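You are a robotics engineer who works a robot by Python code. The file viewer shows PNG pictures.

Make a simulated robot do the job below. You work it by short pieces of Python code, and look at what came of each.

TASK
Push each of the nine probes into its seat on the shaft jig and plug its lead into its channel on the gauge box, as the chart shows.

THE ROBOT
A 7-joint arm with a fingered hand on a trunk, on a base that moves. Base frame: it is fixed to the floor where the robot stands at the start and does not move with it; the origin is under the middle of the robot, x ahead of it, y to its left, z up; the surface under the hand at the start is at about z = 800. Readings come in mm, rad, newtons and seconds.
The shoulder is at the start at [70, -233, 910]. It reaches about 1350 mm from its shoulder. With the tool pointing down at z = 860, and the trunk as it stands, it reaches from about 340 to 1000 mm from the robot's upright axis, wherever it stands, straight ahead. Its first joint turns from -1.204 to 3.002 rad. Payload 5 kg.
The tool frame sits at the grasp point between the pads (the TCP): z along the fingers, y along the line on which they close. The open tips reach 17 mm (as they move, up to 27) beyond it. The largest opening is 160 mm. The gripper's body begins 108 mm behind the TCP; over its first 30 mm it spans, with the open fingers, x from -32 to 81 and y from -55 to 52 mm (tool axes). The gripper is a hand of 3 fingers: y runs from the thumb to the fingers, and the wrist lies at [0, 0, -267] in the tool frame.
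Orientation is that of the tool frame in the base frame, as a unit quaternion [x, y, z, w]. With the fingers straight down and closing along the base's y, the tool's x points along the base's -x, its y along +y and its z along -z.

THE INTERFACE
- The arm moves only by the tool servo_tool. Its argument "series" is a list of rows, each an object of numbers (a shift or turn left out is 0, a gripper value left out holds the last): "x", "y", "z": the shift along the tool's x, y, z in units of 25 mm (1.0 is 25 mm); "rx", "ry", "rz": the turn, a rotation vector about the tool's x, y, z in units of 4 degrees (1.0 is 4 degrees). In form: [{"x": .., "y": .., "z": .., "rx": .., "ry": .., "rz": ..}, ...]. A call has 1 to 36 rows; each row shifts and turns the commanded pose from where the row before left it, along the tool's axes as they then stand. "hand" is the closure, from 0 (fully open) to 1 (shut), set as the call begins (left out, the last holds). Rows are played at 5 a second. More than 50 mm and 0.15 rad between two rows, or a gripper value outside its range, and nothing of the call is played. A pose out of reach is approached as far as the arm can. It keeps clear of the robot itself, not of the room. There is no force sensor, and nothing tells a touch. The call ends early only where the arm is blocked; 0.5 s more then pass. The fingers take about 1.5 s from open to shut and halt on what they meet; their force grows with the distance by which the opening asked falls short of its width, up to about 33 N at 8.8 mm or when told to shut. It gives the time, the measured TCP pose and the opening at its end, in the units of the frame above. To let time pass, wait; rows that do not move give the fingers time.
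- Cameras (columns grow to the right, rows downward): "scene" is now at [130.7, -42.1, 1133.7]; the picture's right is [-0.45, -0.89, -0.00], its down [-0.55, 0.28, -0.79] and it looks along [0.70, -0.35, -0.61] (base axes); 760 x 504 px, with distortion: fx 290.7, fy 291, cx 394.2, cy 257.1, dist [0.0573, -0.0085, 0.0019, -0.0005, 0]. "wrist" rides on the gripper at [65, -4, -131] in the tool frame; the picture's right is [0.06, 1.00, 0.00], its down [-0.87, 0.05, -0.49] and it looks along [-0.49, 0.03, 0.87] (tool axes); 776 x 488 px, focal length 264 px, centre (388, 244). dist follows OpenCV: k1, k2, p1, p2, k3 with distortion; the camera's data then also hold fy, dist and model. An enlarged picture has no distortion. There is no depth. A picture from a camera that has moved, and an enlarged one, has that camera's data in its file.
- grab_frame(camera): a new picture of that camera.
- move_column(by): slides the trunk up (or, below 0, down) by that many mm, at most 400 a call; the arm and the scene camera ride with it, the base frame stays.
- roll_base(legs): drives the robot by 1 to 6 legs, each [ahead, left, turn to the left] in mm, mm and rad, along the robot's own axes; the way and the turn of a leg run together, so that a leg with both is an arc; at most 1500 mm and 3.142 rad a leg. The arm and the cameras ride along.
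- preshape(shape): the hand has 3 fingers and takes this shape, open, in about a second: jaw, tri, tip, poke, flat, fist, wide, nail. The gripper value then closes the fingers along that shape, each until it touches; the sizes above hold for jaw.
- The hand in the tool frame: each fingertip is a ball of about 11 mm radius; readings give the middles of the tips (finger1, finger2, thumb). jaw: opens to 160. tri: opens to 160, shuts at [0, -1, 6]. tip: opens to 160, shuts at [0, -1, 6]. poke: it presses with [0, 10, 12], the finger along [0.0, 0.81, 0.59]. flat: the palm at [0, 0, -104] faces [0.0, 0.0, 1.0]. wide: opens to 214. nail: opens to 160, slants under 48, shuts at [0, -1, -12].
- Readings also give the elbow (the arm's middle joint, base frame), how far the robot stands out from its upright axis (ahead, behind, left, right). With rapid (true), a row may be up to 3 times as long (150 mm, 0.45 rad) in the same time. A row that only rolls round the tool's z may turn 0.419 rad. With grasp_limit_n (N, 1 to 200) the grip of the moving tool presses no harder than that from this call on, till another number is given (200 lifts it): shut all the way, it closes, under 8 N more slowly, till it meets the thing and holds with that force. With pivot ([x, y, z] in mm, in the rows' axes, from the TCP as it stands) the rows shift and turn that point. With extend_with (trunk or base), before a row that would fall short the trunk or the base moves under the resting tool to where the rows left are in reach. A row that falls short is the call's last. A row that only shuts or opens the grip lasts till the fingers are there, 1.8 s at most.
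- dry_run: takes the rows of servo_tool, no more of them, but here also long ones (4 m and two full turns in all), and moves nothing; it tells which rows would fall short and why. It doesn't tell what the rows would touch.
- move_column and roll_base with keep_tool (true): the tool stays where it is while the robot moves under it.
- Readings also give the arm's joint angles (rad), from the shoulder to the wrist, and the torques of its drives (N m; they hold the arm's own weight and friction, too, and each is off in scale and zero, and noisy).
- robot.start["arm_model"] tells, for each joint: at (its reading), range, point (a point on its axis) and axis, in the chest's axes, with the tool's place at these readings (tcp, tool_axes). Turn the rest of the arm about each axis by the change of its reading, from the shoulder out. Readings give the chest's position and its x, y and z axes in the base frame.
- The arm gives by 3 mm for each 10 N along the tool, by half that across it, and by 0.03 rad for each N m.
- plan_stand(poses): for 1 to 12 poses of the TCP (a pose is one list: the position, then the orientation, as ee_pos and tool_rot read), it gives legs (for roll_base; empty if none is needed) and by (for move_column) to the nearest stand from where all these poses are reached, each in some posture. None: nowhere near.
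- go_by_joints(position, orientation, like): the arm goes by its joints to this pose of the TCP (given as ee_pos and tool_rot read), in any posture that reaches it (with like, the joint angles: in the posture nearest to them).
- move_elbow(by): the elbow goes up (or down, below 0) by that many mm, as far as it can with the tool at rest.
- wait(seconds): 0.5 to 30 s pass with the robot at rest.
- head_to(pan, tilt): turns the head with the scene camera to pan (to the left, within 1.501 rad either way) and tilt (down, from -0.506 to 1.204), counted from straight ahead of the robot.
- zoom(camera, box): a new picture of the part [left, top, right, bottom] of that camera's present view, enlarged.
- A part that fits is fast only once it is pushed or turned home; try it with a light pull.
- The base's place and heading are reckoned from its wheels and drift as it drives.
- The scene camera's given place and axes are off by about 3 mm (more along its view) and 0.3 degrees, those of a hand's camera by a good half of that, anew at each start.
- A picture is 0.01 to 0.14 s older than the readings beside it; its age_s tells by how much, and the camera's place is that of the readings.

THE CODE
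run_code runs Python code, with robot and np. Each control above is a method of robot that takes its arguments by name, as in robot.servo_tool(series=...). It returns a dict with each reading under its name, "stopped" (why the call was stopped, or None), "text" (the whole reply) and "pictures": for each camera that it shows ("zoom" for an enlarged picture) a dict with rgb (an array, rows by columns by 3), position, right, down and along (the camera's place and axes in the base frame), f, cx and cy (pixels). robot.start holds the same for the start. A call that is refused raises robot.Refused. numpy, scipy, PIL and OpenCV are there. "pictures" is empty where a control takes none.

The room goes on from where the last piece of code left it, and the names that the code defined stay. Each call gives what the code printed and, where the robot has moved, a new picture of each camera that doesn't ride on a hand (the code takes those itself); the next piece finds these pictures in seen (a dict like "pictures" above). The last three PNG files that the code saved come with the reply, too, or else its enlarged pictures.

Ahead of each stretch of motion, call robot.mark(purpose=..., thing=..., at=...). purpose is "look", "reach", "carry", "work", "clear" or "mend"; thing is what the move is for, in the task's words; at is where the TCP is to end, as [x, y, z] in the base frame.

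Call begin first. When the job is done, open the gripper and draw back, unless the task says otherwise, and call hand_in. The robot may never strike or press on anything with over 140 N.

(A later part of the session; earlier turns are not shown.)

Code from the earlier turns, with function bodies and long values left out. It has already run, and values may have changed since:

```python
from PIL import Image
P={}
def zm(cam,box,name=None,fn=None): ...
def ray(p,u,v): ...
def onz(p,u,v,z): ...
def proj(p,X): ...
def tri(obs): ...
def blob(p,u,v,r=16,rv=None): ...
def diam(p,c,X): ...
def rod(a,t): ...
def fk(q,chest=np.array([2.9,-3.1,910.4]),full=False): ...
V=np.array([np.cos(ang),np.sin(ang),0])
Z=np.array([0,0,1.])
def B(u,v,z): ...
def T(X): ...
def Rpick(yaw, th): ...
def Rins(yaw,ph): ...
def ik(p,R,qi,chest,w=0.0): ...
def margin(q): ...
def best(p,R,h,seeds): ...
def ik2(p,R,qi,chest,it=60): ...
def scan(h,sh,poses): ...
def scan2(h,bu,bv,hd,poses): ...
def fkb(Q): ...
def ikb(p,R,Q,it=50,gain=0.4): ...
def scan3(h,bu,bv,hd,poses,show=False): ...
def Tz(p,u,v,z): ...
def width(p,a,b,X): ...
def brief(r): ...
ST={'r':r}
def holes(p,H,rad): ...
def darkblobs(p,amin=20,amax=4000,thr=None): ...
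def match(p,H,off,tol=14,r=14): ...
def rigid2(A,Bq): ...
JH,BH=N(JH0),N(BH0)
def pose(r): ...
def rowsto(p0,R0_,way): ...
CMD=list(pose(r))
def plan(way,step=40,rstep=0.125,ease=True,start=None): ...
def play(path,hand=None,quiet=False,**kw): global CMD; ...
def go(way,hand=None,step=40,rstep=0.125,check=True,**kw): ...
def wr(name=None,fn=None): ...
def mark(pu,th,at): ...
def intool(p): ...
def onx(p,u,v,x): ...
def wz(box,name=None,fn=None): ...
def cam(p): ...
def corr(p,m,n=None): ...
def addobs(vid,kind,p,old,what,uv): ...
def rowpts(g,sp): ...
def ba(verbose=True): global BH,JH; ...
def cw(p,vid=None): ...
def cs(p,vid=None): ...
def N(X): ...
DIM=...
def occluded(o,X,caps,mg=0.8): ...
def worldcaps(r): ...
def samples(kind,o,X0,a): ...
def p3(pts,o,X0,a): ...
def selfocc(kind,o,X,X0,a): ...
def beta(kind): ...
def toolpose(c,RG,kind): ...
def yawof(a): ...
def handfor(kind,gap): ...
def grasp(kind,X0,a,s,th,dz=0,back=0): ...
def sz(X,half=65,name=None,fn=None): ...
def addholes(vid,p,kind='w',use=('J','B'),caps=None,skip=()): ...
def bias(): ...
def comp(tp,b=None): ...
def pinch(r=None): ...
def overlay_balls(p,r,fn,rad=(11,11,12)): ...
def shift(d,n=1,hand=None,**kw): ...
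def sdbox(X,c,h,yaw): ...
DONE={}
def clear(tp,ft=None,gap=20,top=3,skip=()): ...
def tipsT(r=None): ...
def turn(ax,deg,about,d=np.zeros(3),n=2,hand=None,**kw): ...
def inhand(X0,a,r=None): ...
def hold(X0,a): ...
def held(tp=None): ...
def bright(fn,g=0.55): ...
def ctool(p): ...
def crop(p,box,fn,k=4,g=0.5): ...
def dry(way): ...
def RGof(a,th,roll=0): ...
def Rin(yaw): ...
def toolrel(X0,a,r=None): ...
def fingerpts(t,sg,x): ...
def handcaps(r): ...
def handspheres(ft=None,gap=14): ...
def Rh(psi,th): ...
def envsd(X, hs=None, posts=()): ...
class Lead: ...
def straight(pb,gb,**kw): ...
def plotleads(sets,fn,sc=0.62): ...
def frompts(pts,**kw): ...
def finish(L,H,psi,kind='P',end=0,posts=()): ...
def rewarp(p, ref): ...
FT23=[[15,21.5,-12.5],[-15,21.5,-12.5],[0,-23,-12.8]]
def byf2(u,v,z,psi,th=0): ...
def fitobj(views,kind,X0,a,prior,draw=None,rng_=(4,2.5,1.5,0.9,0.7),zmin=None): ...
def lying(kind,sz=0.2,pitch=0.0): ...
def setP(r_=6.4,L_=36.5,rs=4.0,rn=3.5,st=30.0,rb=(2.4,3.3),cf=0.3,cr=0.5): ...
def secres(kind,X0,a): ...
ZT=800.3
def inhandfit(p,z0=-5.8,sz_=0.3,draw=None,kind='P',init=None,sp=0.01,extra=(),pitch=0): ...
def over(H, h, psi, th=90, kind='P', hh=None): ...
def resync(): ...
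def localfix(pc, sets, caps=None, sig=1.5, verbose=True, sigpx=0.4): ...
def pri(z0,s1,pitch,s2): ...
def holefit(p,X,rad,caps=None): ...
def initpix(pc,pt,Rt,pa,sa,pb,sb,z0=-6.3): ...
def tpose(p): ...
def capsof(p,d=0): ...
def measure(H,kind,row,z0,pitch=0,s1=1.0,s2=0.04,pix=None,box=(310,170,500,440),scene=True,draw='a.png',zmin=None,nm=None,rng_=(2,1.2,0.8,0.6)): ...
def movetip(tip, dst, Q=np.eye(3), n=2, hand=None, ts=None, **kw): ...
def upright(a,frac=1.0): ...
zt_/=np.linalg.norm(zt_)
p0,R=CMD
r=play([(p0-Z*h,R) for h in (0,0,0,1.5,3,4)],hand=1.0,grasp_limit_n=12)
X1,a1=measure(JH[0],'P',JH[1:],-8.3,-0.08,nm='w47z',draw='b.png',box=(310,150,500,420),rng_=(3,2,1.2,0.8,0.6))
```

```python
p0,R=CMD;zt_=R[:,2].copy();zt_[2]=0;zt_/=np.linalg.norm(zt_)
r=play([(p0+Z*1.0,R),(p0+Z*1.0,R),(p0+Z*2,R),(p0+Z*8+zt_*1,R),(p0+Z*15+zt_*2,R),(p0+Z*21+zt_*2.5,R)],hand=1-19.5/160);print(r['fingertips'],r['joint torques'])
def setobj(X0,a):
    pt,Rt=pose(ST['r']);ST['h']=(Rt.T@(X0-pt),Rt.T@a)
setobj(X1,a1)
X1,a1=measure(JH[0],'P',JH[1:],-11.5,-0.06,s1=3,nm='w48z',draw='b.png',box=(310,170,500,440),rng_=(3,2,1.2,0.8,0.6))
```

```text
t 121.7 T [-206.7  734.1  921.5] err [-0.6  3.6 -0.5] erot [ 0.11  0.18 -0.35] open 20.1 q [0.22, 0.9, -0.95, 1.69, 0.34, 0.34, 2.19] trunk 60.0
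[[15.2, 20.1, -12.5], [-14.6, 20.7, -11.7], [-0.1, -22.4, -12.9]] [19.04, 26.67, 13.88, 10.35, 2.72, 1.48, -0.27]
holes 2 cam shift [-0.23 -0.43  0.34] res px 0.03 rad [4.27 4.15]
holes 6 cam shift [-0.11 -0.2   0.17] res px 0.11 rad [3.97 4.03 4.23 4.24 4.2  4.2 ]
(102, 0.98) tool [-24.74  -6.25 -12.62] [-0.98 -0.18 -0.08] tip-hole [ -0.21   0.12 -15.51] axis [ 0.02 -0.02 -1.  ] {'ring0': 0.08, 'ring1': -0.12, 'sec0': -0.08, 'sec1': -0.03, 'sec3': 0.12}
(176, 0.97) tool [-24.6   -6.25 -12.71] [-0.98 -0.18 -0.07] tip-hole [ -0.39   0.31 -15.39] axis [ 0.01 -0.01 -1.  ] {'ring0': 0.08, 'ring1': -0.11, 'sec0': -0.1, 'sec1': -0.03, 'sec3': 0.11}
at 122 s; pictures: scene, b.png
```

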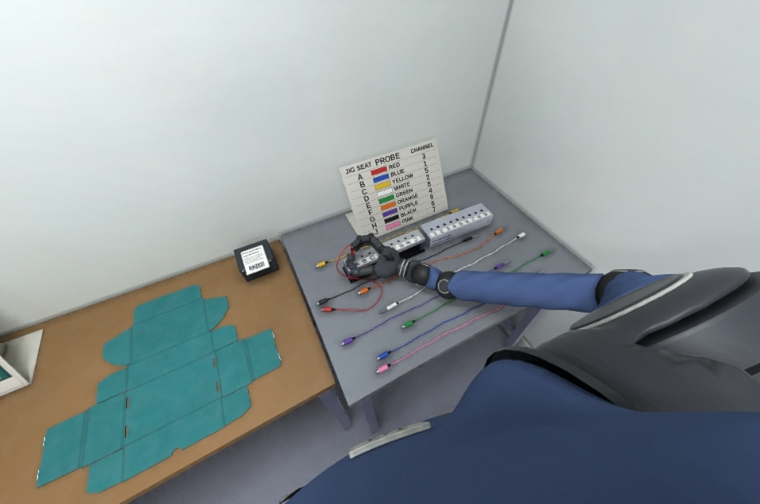

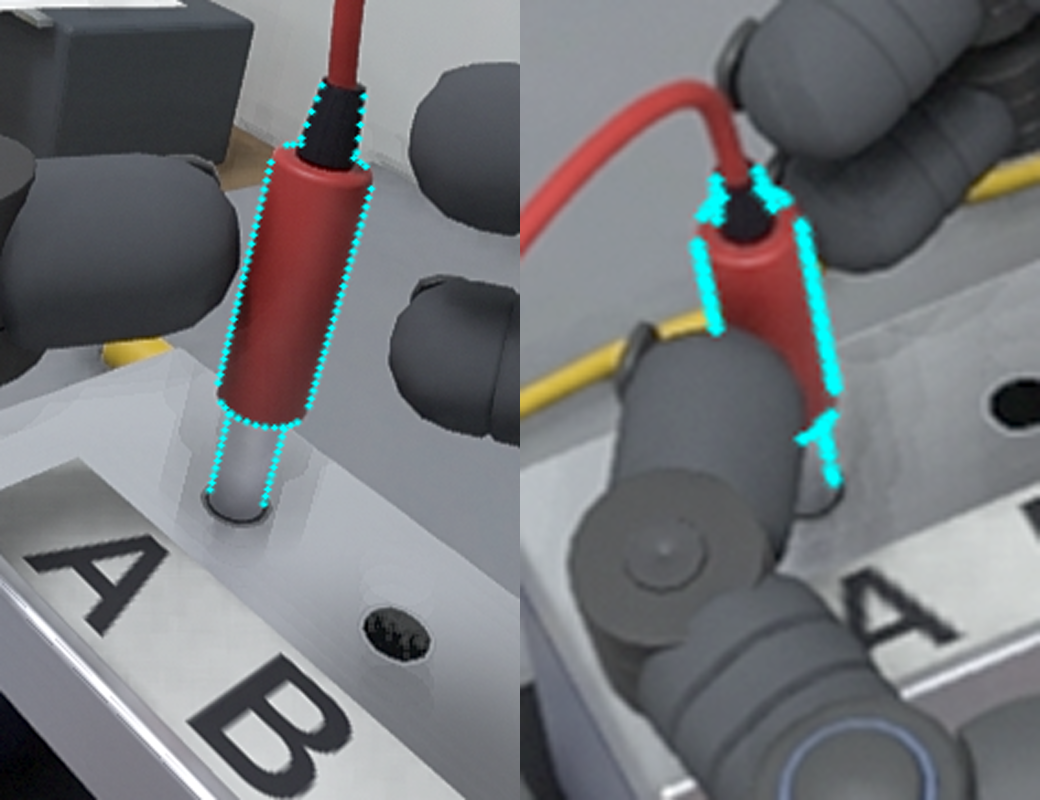

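```python
p0,R=CMD;p0=p0+Z*1.0-R[:,1]*1.0
mark('work','red probe into seat A',pose(ST['r'])[0]-Z*17)
r=play([(p0,R)],hand=1.0,grasp_limit_n=15);print(r['fingertips'],r['joint torques'])
r=play([(p0-Z*h,R) for h in (2,6,10,14,17,19)]);print(r['fingertips'],r['joint torques'])
setobj(JH[0]+Z*0.5,-Z)
X1,a1=measure(JH[0],'P',JH[1:],-11.5,-0.06,s1=3,nm='w49z',draw='b.png',box=(310,170,500,440),rng_=(3,2,1.2,0.8,0.6))
```

```text
t 122.4 T [-207.   734.1  921.3] err [-0.1  4.3 -1.5] erot [-0.05  0.29 -0.36] open 12.2 q [0.22, 0.9, -0.95, 1.69, 0.34, 0.34, 2.19] trunk 60.0
[[15.1, 14.9, -10.5], [-15.2, 15.5, -11.5], [-0.4, -19.6, -12.9]] [19.67, 27.41, 14.45, 10.74, 2.69, 1.44, -0.2]
t 124.0 T [-207.4  733.1  906.4] err [-0.5  3.3  2.6] erot [-0.05  0.29 -0.36] open 6.6 q [0.22, 0.88, -0.95, 1.66, 0.34, 0.36, 2.18] trunk 60.0
[[13.9, 14.3, -11.4], [-14.6, 10.8, -11.6], [0.3, -16.4, -13.7]] [14.5, 26.0, 9.4, 6.85, 0.82, -0.03, -0.35]
holes 1 cam shift [-0.37  0.53  0.8 ] res px 0.01 rad [4.13]
holes 6 cam shift [-0.1  -0.24  0.24] res px 0.17 rad [4.01 4.21 4.24 4.23 4.21 4.19]
(36, 0.83) tool [-27.55  -5.59 -12.83] [-0.98 -0.16 -0.06] tip-hole [  0.07   1.53 -32.73] axis [ 0.02  0.01 -1.  ] {'ring1': -0.23, 'sec0': 0.03}
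(103, 0.79) tool [-25.99  -5.49 -13.45] [-0.99 -0.17 -0.03] tip-hole [ -0.17   1.42 -31.21] axis [ 0.    0.03 -1.  ] {'ring0': 0.0, 'ring1': -0.08, 'sec0': -0.1}
at 124 s; pictures: scene, b.png
```

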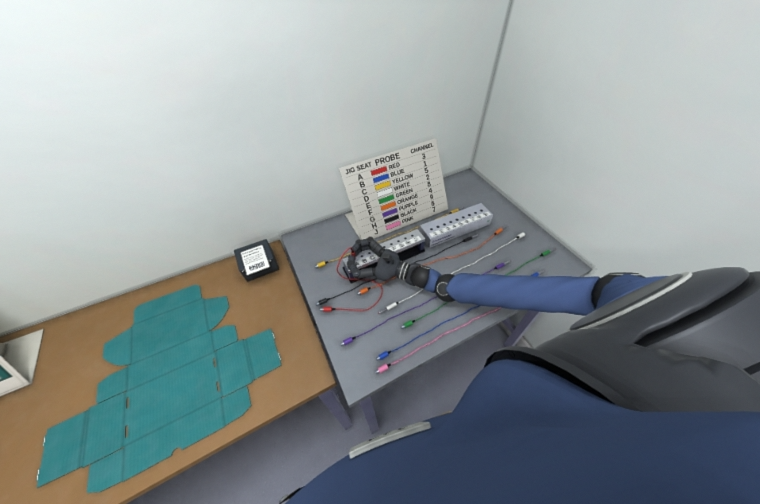

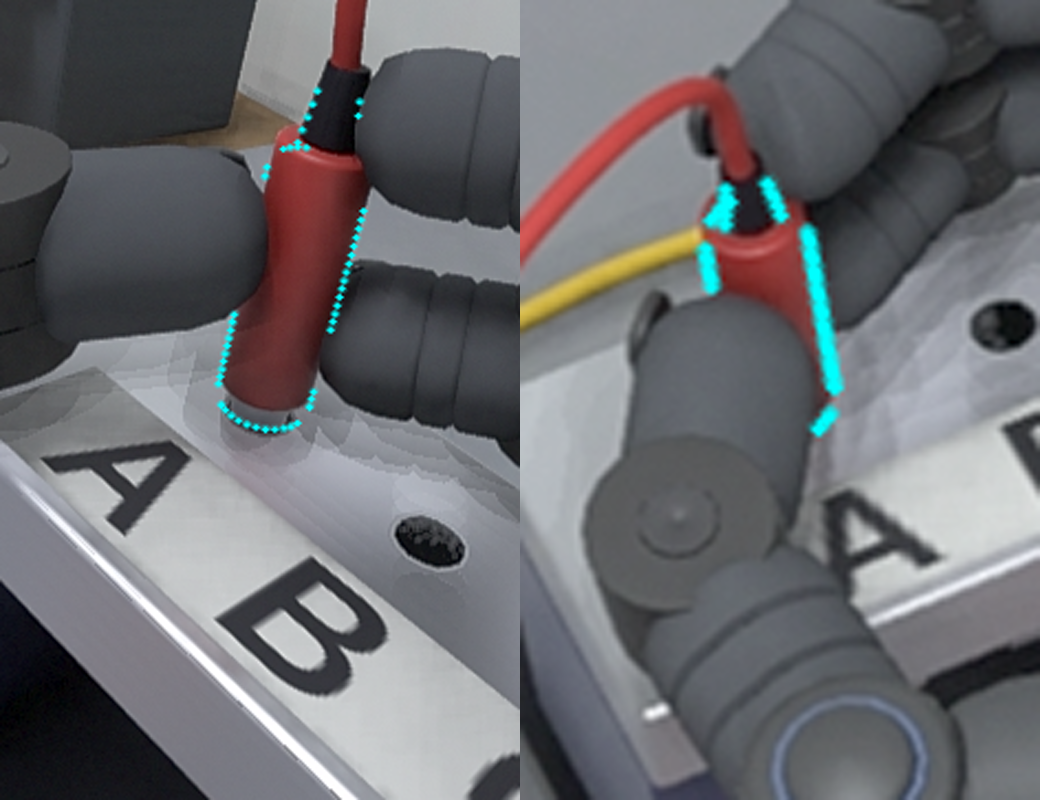

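```python
setobj(JH[0]+Z*4.5,-Z)
X1,a1=measure(JH[0],'P',JH[1:],-11.5,-0.06,s1=3,draw=None,box=(310,170,500,440),rng_=(2,1.2,0.8,0.6))
p0,R=CMD
r=play([(p0-Z*h,R) for h in (0,0,1.5,3,4.5)],hand=1.0,grasp_limit_n=28);print(r['fingertips'],r['joint torques'])
p=wz([330,200,460,300],'w50b','a.png');bright('a.png',0.7)
```

```text
holes 1 cam shift [-0.37  0.53  0.8 ] res px 0.01 rad [4.12]
holes 6 cam shift [-0.1  -0.24  0.24] res px 0.17 rad [4.02 4.21 4.24 4.23 4.21 4.2 ]
(47, 0.94) tool [-23.28  -5.04 -13.24] [-0.98 -0.17 -0.07] tip-hole [  0.31   0.28 -28.46] axis [ 0.02 -0.01 -1.  ] {'ring0': 0.07, 'sec0': -0.09}
(105, 0.9) tool [-22.81  -5.1  -13.71] [-0.98 -0.18 -0.05] tip-hole [  0.06   0.29 -28.04] axis [ 0.01  0.01 -1.  ] {'ring0': 0.02, 'sec0': -0.14, 'sec3': -0.13}
t 125.3 T [-207.6  733.9  902.1] err [-0.7  4.   2.8] erot [ 0.12  0.2  -0.5 ] open 5.7 q [0.22, 0.87, -0.95, 1.65, 0.34, 0.37, 2.18] trunk 60.0
[[15.5, 13.3, -11.8], [-15.0, 10.7, -12.5], [0.1, -15.5, -14.1]] [14.78, 26.95, 8.68, 6.09, 0.58, -0.37, -0.25]
at 125 s; pictures: scene, a.png
```

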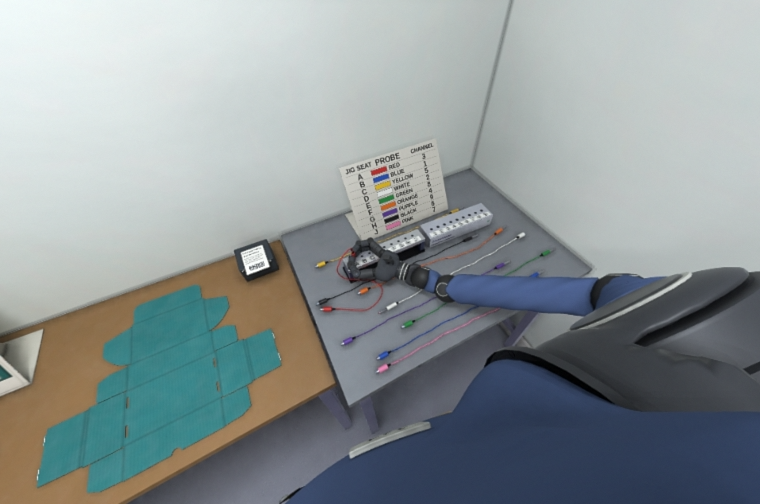

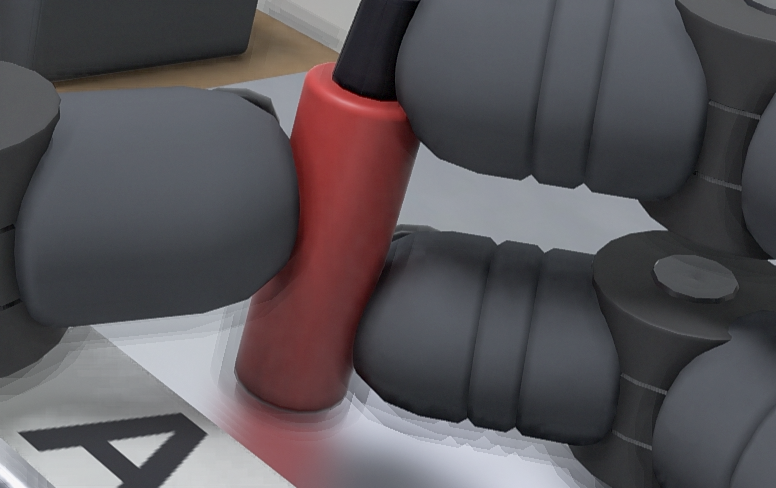

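```python
def seatfit(H,kind,row,h0=0.5,box=(330,200,500,400),draw='b.png',p=None,local=True):
    # object on the hole's axis, upright: find its height over the top
    p=p or wz(box);pc=cw(p);caps=capsof(p);dw=np.zeros(3)
    if local: pc,dw=localfix(pc,[(row,4.4 if kind=='P' else 5.65)],caps,sig=1.0);caps=capsof(p,dw)
    pr=lambda X,a:np.r_[(X-H)[:2]/0.15,a[:2]/0.01]
    X1,a1,q=fitobj([(pc,caps)],kind,H+Z*h0,-Z,pr,draw,rng_=(2,1.2,0.8,0.6),zmin=H[2]-0.3);print('gap',T(X1-H).round(2),T(a1).round(3),q,secres(kind,X1,a1));return X1,a1
seatfit(JH[0],'P',JH[1:])
```

```text
holes 1 cam shift [-1.24  0.41  1.1 ] res px 0.05 rad [4.22]
gap [-0.05 -0.03 -0.03] [ 0.01  0.   -1.  ] (41, 0.98) {'ring0': 0.04, 'sec0': -0.11}
at 125 s; pictures: b.png
```

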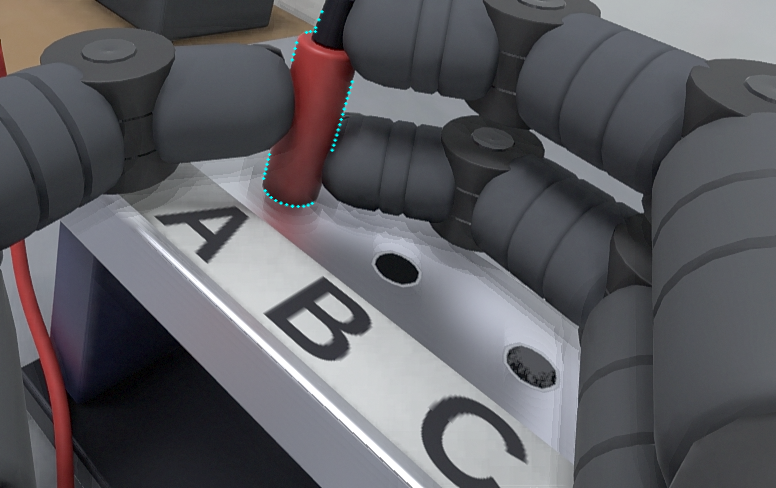

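```python
p0,R=CMD
r=play([(p0+Z*h,R) for h in (2.5,3,5,7)],hand=1.0,grasp_limit_n=6);print(r['fingertips'],r['joint torques'])
seatfit(JH[0],'P',JH[1:])
```

```text
t 126.6 T [-207.7  732.4  904.9] err [-0.8  2.6 -1.4] erot [ 0.03  0.32 -0.34] open 5.2 q [0.21, 0.88, -0.94, 1.66, 0.34, 0.37, 2.18] trunk 60.0
[[15.1, 13.0, -11.1], [-15.4, 10.9, -11.0], [0.8, -18.4, -13.0]] [24.07, 25.51, 17.68, 16.74, 4.78, 3.13, -0.19]
holes 1 cam shift [-0.26 -0.2  -0.12] res px 0.01 rad [4.31]
gap [-0.17 -0.12 -0.11] [ 0.01  0.01 -1.  ] (52, 0.87) {'ring0': 0.06, 'sec0': -0.08}
at 127 s; pictures: scene, b.png
```

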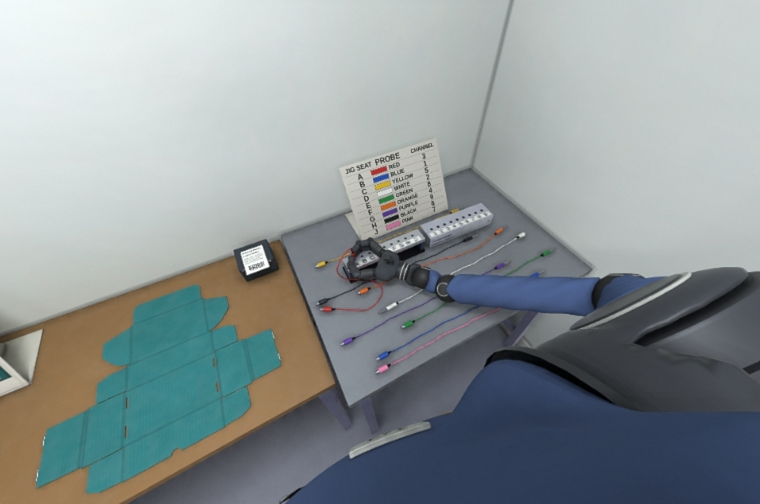

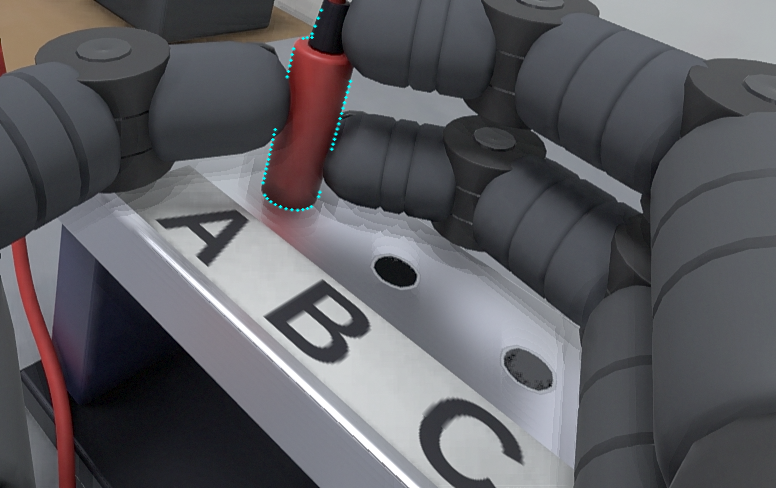

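```python
DONE['A']=(JH[0].copy(),'P')
pc=cw(P['w3'],'w3');LEADP={}
for k,(pa,pb) in dict(blue=((595,57),(589,122)),pink=((626,76),(620,141)),purple=((506,124),(503,184)),orange=((387,-8),(385,64)),black=((356,131),(354,195)),yellow=((208,74),(207,140))).items():
    A,B_=onz(pc,*pa,806.8),onz(pc,*pb,806.8);a=(A-B_)/np.linalg.norm(A-B_);LEADP[k]=(B_+a*36.5,a);print(k,T(B_+a*18.3).round(1),round(yawof(a),1),np.linalg.norm(A-B_).round(1))
print('green cable',Tz(pc,540,150,802.5),Tz(pc,545,60,802.5))
def retreat(up=45,back=40):
    p0,R=CMD;zt_=R[:,2].copy();zt_[2]=0;zt_/=np.linalg.norm(zt_)
    return [(p0-Z*1.5,R),(p0-Z*1.5,R),(p0-zt_*6,R),(p0-zt_*20+Z*5,R),(p0-zt_*back+Z*20,R)]
X0,a=LEADP['blue'];c=X0-18.3*a
mark('clear','red probe',CMD[0]+Z*20)
pa=retreat();r=play(pa,hand=1-23/160,grasp_limit_n=200)
mark('reach','blue probe',np.r_[c[:2],801])
wy=[(B(-90,620,985),Rh(-40,70)),(B(200,450,950),Rh(-15,25)),(np.r_[c[:2],850],Rh(yawof(a),0))]
r=go(wy,step=45,rstep=0.14)
p=wz([250,120,530,330],'w51z','a.png');sz(B(-200,650,830),100,None,'b.png')
```

```text
blue [359.2 388.  806.8] 1.0 68.9
pink [340.8 350.4 806.8] 1.6 69.8
purple [285.8 478.9 806.8] 2.1 65.5
orange [405.8 618.2 806.8] 1.3 72.5
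black [264.3 645.4 806.8] 0.6 69.5
yellow [314.6 806.7 806.8] -0.9 68.7
green cable [308.59 437.33 802.5 ] [405.66 441.41 802.5 ]
t 128.1 T [-182.   700.9  927.3] err [-1.4  1.2  1. ] erot [-0.11  0.24 -0.35] open 22.2 q [0.17, 0.96, -0.94, 1.74, 0.38, 0.36, 2.2] trunk 60.0
t 132.2 T [355.6 386.1 849.3] err [-3.4 -1.9 -0.7] erot [ 0.29  0.22 -0.51] open 22.2 q [0.09, 1.63, -0.81, 1.74, -0.85, -0.06, 1.68] trunk 60.0
at 132 s; pictures: scene, a.png, b.png
```

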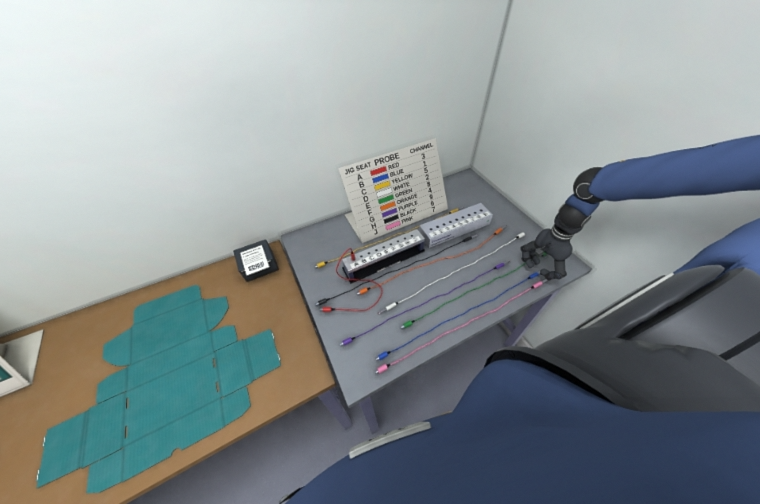

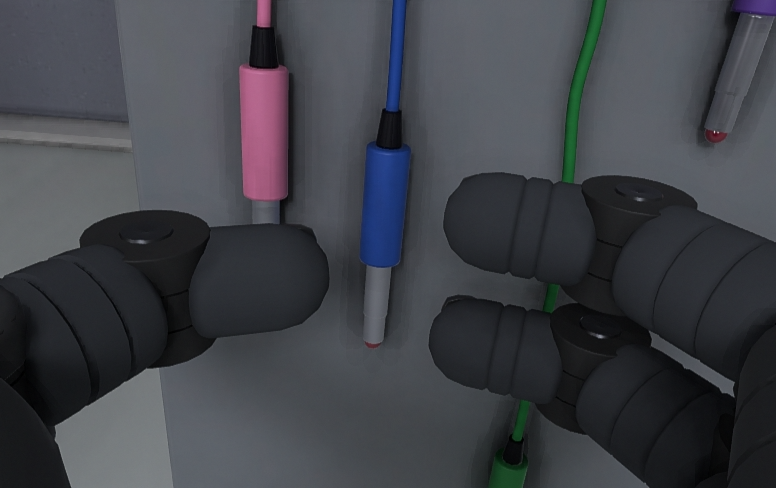

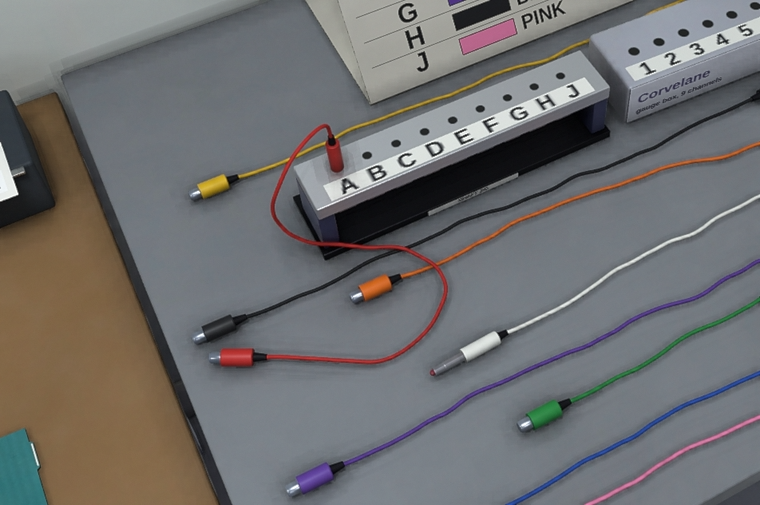

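```python
import inspect
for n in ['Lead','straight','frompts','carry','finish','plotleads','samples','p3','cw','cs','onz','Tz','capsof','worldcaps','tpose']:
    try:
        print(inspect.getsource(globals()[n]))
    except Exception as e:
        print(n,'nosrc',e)
print(LEADP); print(FT23)
p=robot.grab_frame(camera='scene')['pictures']['scene'];Image.fromarray(p['rgb']).resize((1520,1008),Image.BICUBIC).save('s.png')
Image.fromarray(P['w51z']['rgb']).save('w.png')
```

```text
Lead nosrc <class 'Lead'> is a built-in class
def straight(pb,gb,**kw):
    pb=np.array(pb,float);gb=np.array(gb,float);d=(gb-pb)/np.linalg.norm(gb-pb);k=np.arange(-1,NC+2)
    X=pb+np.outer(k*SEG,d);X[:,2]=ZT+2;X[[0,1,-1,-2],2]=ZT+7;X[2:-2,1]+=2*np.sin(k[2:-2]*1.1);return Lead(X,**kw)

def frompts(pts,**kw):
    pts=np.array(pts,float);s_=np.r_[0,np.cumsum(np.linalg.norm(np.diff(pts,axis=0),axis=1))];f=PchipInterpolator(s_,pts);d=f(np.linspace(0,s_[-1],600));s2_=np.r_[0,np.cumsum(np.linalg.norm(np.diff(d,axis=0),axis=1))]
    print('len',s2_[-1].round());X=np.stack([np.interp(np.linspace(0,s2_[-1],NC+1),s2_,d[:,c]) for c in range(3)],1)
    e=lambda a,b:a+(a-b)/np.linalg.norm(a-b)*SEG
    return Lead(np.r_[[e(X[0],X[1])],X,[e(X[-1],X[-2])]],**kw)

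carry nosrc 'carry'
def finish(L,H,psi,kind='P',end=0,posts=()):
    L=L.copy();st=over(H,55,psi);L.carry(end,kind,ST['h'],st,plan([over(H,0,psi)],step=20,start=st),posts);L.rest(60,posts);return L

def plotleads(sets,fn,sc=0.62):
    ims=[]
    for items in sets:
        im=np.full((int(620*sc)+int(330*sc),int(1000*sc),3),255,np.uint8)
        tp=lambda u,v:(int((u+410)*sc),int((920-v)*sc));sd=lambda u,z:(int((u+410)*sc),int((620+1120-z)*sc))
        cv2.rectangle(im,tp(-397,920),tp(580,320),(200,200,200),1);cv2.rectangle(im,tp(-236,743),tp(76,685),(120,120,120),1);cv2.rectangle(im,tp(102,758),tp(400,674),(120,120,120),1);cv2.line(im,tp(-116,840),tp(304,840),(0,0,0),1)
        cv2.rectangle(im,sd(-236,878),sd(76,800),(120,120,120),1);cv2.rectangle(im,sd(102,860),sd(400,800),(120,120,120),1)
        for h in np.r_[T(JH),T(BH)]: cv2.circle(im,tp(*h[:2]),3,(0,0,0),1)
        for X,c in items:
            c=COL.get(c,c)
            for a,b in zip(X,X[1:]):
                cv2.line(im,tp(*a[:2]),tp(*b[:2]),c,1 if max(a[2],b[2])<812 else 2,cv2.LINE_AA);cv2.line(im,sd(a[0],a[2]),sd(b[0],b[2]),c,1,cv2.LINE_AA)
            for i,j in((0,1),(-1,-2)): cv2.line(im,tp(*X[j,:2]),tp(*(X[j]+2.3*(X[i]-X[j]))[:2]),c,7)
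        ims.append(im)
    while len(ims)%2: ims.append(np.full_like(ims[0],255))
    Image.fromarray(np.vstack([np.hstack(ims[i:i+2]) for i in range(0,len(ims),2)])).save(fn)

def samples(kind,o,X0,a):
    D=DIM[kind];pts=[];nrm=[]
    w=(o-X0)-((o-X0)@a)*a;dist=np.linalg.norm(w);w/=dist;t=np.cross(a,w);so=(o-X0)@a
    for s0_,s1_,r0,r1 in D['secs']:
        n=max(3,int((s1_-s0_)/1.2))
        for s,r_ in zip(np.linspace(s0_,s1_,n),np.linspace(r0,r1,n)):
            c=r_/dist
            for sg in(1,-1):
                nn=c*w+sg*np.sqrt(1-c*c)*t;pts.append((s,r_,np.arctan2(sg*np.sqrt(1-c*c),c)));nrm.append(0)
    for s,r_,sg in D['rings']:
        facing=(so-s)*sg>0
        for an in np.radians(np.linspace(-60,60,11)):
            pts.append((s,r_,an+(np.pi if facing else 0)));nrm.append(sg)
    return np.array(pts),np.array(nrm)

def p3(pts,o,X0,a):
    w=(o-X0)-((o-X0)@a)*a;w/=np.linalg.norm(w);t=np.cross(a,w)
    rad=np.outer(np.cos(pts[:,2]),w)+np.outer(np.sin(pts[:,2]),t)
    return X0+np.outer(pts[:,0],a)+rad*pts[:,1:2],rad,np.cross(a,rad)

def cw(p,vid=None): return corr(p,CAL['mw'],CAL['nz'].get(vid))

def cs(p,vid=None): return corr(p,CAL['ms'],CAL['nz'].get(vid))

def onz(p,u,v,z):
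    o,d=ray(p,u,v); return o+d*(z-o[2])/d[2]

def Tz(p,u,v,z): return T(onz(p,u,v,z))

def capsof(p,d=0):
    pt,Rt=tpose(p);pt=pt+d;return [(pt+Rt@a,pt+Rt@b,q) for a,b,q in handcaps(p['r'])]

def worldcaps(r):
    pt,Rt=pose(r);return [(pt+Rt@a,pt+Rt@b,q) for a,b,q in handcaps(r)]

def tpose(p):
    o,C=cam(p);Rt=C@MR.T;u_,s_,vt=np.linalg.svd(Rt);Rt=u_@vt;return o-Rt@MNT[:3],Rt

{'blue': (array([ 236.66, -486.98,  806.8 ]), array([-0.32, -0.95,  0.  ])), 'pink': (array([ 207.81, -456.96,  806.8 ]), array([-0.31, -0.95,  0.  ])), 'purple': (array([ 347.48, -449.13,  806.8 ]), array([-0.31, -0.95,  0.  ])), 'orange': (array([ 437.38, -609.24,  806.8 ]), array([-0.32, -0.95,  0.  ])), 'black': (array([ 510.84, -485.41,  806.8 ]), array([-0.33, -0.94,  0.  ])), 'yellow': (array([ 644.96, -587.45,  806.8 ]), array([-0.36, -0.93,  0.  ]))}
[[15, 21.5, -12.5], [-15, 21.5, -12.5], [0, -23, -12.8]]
at 132 s; pictures: s.png, w.png
```

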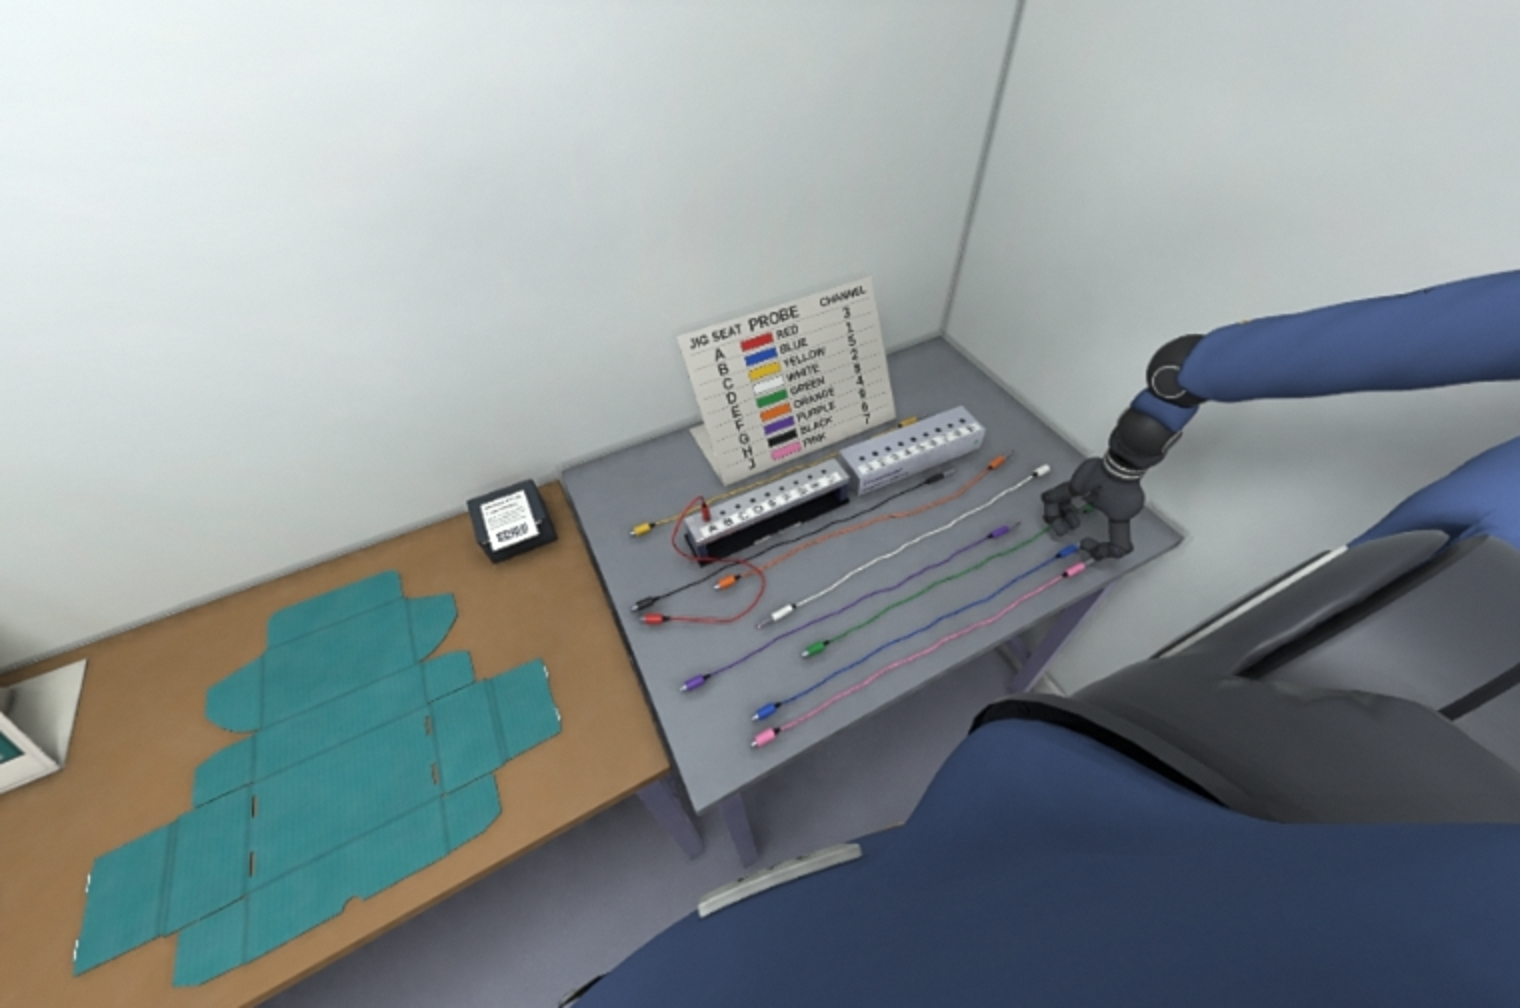

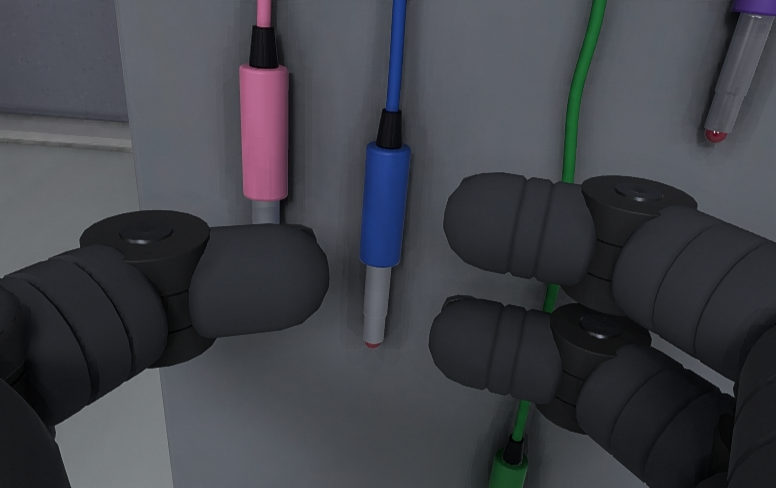

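```python
p=P['w51z'];pc=cw(p);caps=capsof(p)
def fitlying(p,pf,pr_,kind='P',draw='a.png'):
    pc=cw(p);zc=ZT+DIM[kind]['r'];A=onz(pc,*pf,zc);Bk=onz(pc,*pr_,zc);a=(A-Bk)/np.linalg.norm(A-Bk);X0=(A+Bk)/2+a*DIM[kind]['L']/2
    X0,a,q=fitobj([(pc,capsof(p))],kind,X0,a,lying(kind),draw)
    print('front',T(X0).round(1),'centre',T(X0-a*DIM[kind]['L']/2).round(1),'yaw',round(yawof(a),1),q,secres(kind,X0,a));return X0,a
Xb,ab=fitlying(p,(381,262),(388,148))
Xp,ap=fitlying(p,(265,195),(264,70),draw='b.png')
for uv in [(597,10),(575,90),(569,170),(552,295),(524,410)]: print(Tz(pc,*uv,802.3).round(1))
print(tipsT(), T(CMD[0]), bias()[0])
for s in handspheres(FT23,23): print(s[0],s[1].round(1),round(s[2],1))
import inspect
print([m for m in dir(Lead) if not m.startswith('__')])
```

```text
front [379.5 387.1 806.8] centre [361.3 387.2 806.8] yaw -0.4 (129, 0.96) {'ring0': 0.0, 'ring1': -0.36, 'ring2': 0.14, 'sec0': -0.09, 'sec1': -0.08, 'sec2': -0.09, 'sec3': 0.12}
front [360.2 351.8 806.8] centre [341.9 352.  806.8] yaw -0.6 (94, 0.93) {'ring0': 0.08, 'ring1': 0.2, 'sec0': 0.07, 'sec1': 0.08, 'sec3': 0.06}
[304.3 440.  802.3]
[325.  438.7 802.3]
[348.1 442.1 802.3]
[391.4 445.9 802.3]
[441.3 445.5 802.3]
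[[341.1, 408.3, 861.9], [370.7, 408.8, 862.0], [356.6, 362.8, 861.7]] [359.06 387.96 850.  ] [-0.57  3.87 -0.7 ]
f1tip [ 15.   21.5 -12.5] 11
f1d [ 15.   33.5 -17.5] 11
f1k1 [ 15.   45.5 -22.5] 12.5
f1m [ 15.   48.4 -42.2] 12.5
f1k2 [ 15.   51.3 -62. ] 15
f1p [ 15.   45.2 -78. ] 14
f1p [ 15.   39.1 -94. ] 14
f2tip [-15.   21.5 -12.5] 11
f2d [-15.   33.5 -17.5] 11
f2k1 [-15.   45.5 -22.5] 12.5
f2m [-15.   48.4 -42.2] 12.5
f2k2 [-15.   51.3 -62. ] 15
f2p [-15.   45.2 -78. ] 14
f2p [-15.   39.1 -94. ] 14
thtip [  0.  -23.  -12.8] 11.7
thd [  0.  -35.  -17.8] 11.7
thk1 [  0.  -47.  -22.8] 13.2
thm [  0.  -52.5 -42.4] 13.2
thk2 [  0. -58. -62.] 15.9
thp [  0.  -49.7 -78. ] 14.8
thp [  0.  -41.3 -94. ] 14.8
palm [   0  -25 -125] 34
palm [   0  -25 -150] 34
palm [   0    0 -125] 34
palm [   0    0 -150] 34
palm [   0   25 -125] 34
palm [   0   25 -150] 34
cam [  66   -4 -136] 24
stalk [  42   -4 -145] 14
pack [ -38  -10 -150] 18
neck [   0    0 -190] 40
wrist [   0    0 -228] 48
wrist [   0    0 -267] 55
['carry', 'clamp', 'copy', 'free', 'rest', 'step']
at 132 s; pictures: a.png, b.png
```

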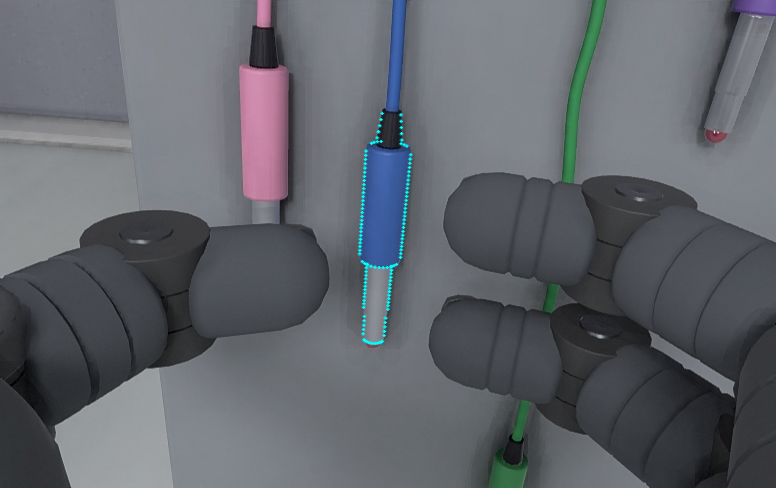

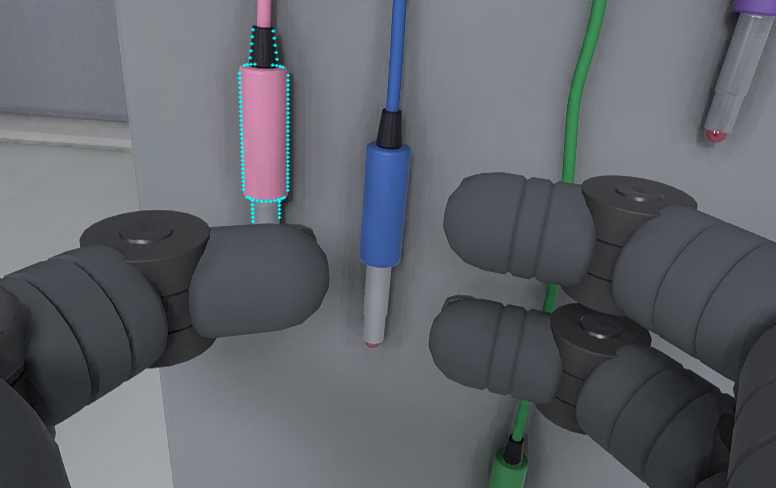

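```python
def sdobj(X,X0,a,kind):
    d=X-X0;s=d@a;r=np.linalg.norm(d-np.outer(s,a),axis=1);out=[]
    for s0_,s1_,rad in DIM[kind]['solid']:
        ds=np.maximum(s0_-s,s-s1_);dr=r-rad;out.append(np.hypot(np.maximum(ds,0),np.maximum(dr,0))+np.minimum(np.maximum(ds,dr),0))
    return np.min(out,0)
def dense(ft):
    S=handspheres(ft);C=[];Rr=[];Nm=[]
    for k in range(3):
        s=S[7*k:7*k+7]
        for i in range(6):
            for t in np.arange(4)/4: C.append(s[i][1]*(1-t)+s[i+1][1]*t);Rr.append(s[i][2]*(1-t)+s[i+1][2]*t);Nm.append(s[i][0])
    return np.array(C),np.array(Rr),Nm
def gapto(tp,obj,kind='P',ft=FT23):
    C,Rr,Nm=dense(ft);d=sdobj(tp[0]+C@tp[1].T,*obj,kind)-Rr;i=d.argmin();return round(float(d[i]),1),Nm[i]
def gapcab(tp,pts,ft=FT23):
    pts=np.array(pts,float);pts=np.c_[pts[:,:2],np.full(len(pts),ZT+2)] if pts.shape[1]==2 else pts
    Q=np.concatenate([np.linspace(a,b,20) for a,b in zip(pts,pts[1:])]);C,Rr,Nm=dense(ft);X=T(tp[0]+C@tp[1].T)
    d=np.linalg.norm(X[:,None]-Q[None],axis=2).min(1)-Rr-2;i=d.argmin();return round(float(d[i]),1),Nm[i]
gc=[(304,440),(325,438.7),(348,442),(391,446),(441,445.5)]
way=[(B(360.5,389,816),Rh(6,0)),(B(360,394,808.6),Rh(8,0)),(B(359,402,806.5),Rh(10,0)),(B(358.5,409,803),Rh(12,0)),(B(358.5,409,800.3),Rh(12,0))]
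for w in way: print(T(w[0]),gapto(w,(Xp,ap)),gapto(w,(Xb,ab)),gapcab(w,gc))
print(ST['r']['fingertips'], ST['r']['joint torques'] if 'joint torques' in ST['r'] else list(ST['r'].keys()))
```

```text
[360.5 389.  816. ] (8.0, 'thtip') (12.4, 'thtip') (22.6, 'f1d')
[360.  394.  808.6] (3.6, 'thd') (3.6, 'thtip') (14.0, 'f2d')
[359.  402.  806.5] (4.3, 'thd') (-3.3, 'thtip') (9.4, 'f2tip')
[358.5 409.  803. ] (4.3, 'thk1') (-9.0, 'thtip') (3.4, 'f2tip')
[358.5 409.  800.3] (2.4, 'thk1') (-11.7, 'thtip') (0.9, 'f2tip')
[[14.4, 22.4, -12.4], [-15.2, 22.6, -12.6], [-0.7, -23.2, -12.5]] [11.55, 50.05, 13.48, -1.82, 0.0, 0.24, -0.18]
at 132 s; pictures: none, as the robot has not moved
```

```python
for u_,v_,y_ in [(360,407,12),(360,406,12),(360,407,8),(361,405,14)]:
    w=(B(u_,v_,800.3),Rh(y_,0));print(u_,v_,y_,gapto(w,(Xp,ap)),gapcab(w,gc))
b0=(B(-1.0,-1.5,1.0)-B(0,0,0),np.eye(3))
way=[(B(360.5,389,818),Rh(6,0)),(B(360,393,809),Rh(8,0)),(B(359.5,400,806.5),Rh(10,0)),(B(359.5,406.5,804),Rh(12,0))]
mark('reach','blue probe',B(359.5,406.5,800.3))
r=go([comp(w,b0) for w in way[:2]],step=14,check=False)
print(r['joint torques'] if 'joint torques' in r else '')
b=bias()
r=play(plan([comp(w,b) for w in way[2:]],step=4.5,ease=False))
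print(r['joint torques'] if 'joint torques' in r else list(r.keys()))
p=wz((250,190,540,440),'w52z','a.png')
```

```text
360 407 12 (1.5, 'thk1') (1.7, 'f2tip')
360 406 12 (1.1, 'thk1') (2.1, 'f2tip')
360 407 8 (0.3, 'thk1') (2.0, 'f2tip')
361 405 14 (0.8, 'thk1') (2.3, 'f2tip')
t 133.7 T [358.3 395.4 806.7] err [-2.7  0.9 -1.3] erot [ 0.16  0.04 -0.28] open 22.0 q [0.09, 1.54, -0.8, 1.67, -0.86, -0.1, 1.51] trunk 60.0
[11.81, 49.42, 13.8, -1.38, -0.12, 0.13, -0.3]
t 135.3 T [359.2 405.6 803.7] err [-3.  -0.  -1.6] erot [ 0.07  0.35 -0.57] open 23.5 q [0.11, 1.52, -0.79, 1.64, -0.9, -0.1, 1.42] trunk 60.0
[12.39, 50.17, 14.39, -0.79, -0.04, 0.21, -0.24]
at 135 s; pictures: scene, a.png
```

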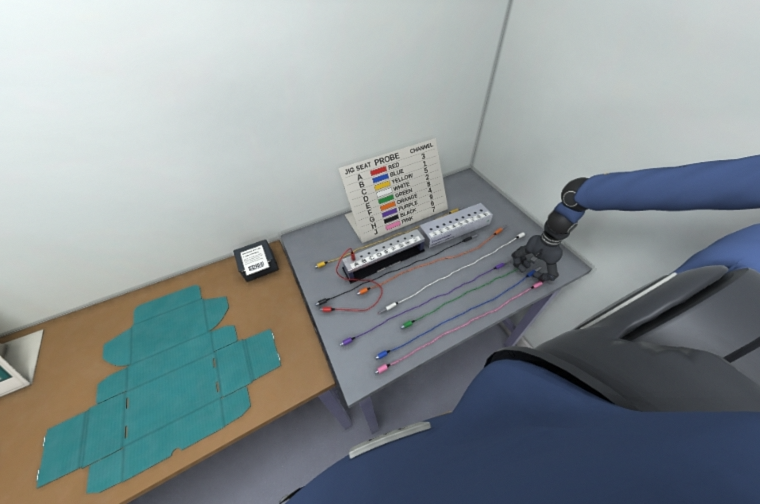

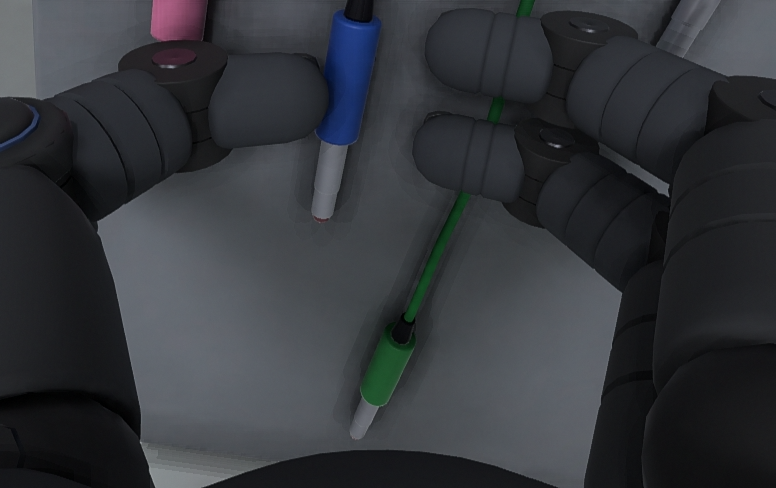

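```python
p=wz((310,140,500,330),'w53z','w.png')
z=P['w52z']
Xb,ab=fitlying(z,(339,140),(357,15))
Xb,ab,q=fitobj([(cw(p),capsof(p))],'P',Xb,ab,lying('P'),'a.png');print(T(Xb).round(1),yawof(ab),q)
pt,Rt=tpose(p);print('centre in tool',(Rt.T@(Xb-ab*18.25-pt)).round(2),(Rt.T@ab).round(3), T(pt).round(1),ST['r']['fingertips'])
```

```text
front [376.7 399.6 806.7] centre [358.5 398.2 806.7] yaw 4.5 (103, 0.93) {'ring0': -0.04, 'ring1': 0.15, 'ring2': -0.02, 'sec0': -0.18, 'sec1': -0.04, 'sec2': -0.0}
[376.7 399.7 806.7] 4.374826324857109 (112, 0.99)
centre in tool [ 1.05 -6.87 -3.85] [-0.99 -0.13 -0.  ] [358.1 405.2 802.9] [[14.4, 22.4, -12.4], [-15.2, 22.6, -12.6], [-0.4, -22.6, -13.5]]
at 135 s; pictures: w.png, a.png
```

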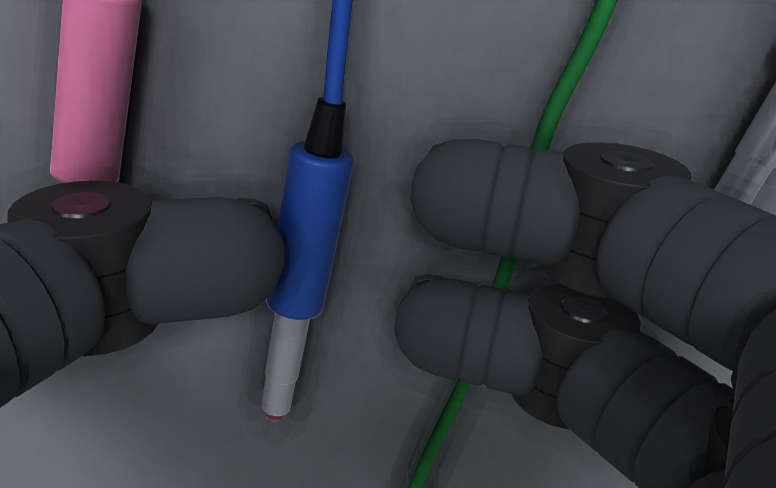

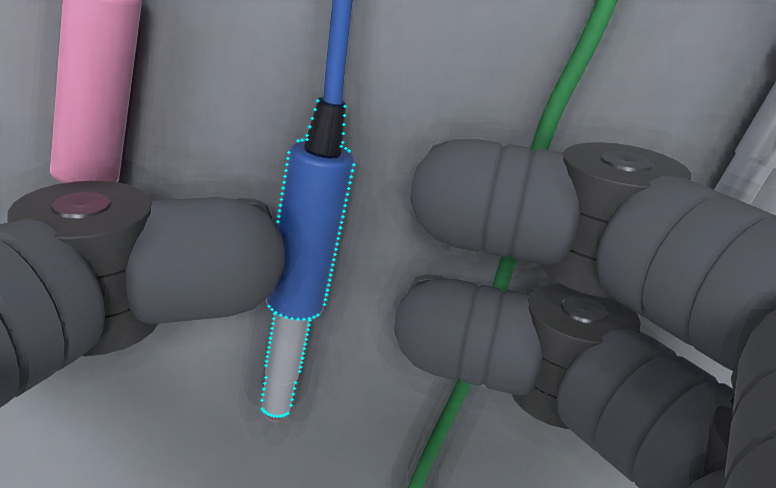

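```python
def tq(r=None): return np.array((r or ST['r'])['joint torques'])
R_=CMD[1]
r=shift(-R_[:,0]*1.2-V*0.6-Z*3.1,2);print(tq())
r=play([tuple(CMD)]*3,hand=1.0,grasp_limit_n=3);print(r['fingertips'],tq())
p=wz((310,140,500,330),'w54z','w.png')
Xb,ab,q=fitobj([(cw(p),capsof(p))],'P',Xb+V*3,ab,lying('P',sz=1.0),'a.png');print(T(Xb).round(1),yawof(ab),q)
pt,Rt=tpose(p);print('centre in tool',(Rt.T@(Xb-ab*18.25-pt)).round(2),(Rt.T@ab).round(3), T(pt).round(1))
```

```text
t 136.0 T [360.2 404.2 801.2] err [-3.1 -1.  -1. ] erot [ 0.07  0.35 -0.57] open 23.4 q [0.11, 1.52, -0.79, 1.64, -0.89, -0.1, 1.42] trunk 60.0
[11.62 49.01 13.92 -1.56 -0.12  0.11 -0.24]
t 137.4 T [360.4 404.7 801. ] err [-3.  -0.6 -1.2] erot [ 0.07  0.35 -0.57] open 7.2 q [0.11, 1.52, -0.79, 1.64, -0.89, -0.1, 1.42] trunk 60.0
[[14.4, 13.2, -11.5], [-15.0, 12.9, -11.6], [0.2, -16.4, -13.4]] [11.51 50.8  14.19 -0.89  0.16  0.11 -0.2 ]
[376.5 406.4 807. ] 10.363929049165884 (83, 0.98)
centre in tool [ 1.12 -1.01 -6.01] [-1.   -0.02 -0.  ] [359.4 404.3 801. ]
at 137 s; pictures: scene, w.png, a.png
```

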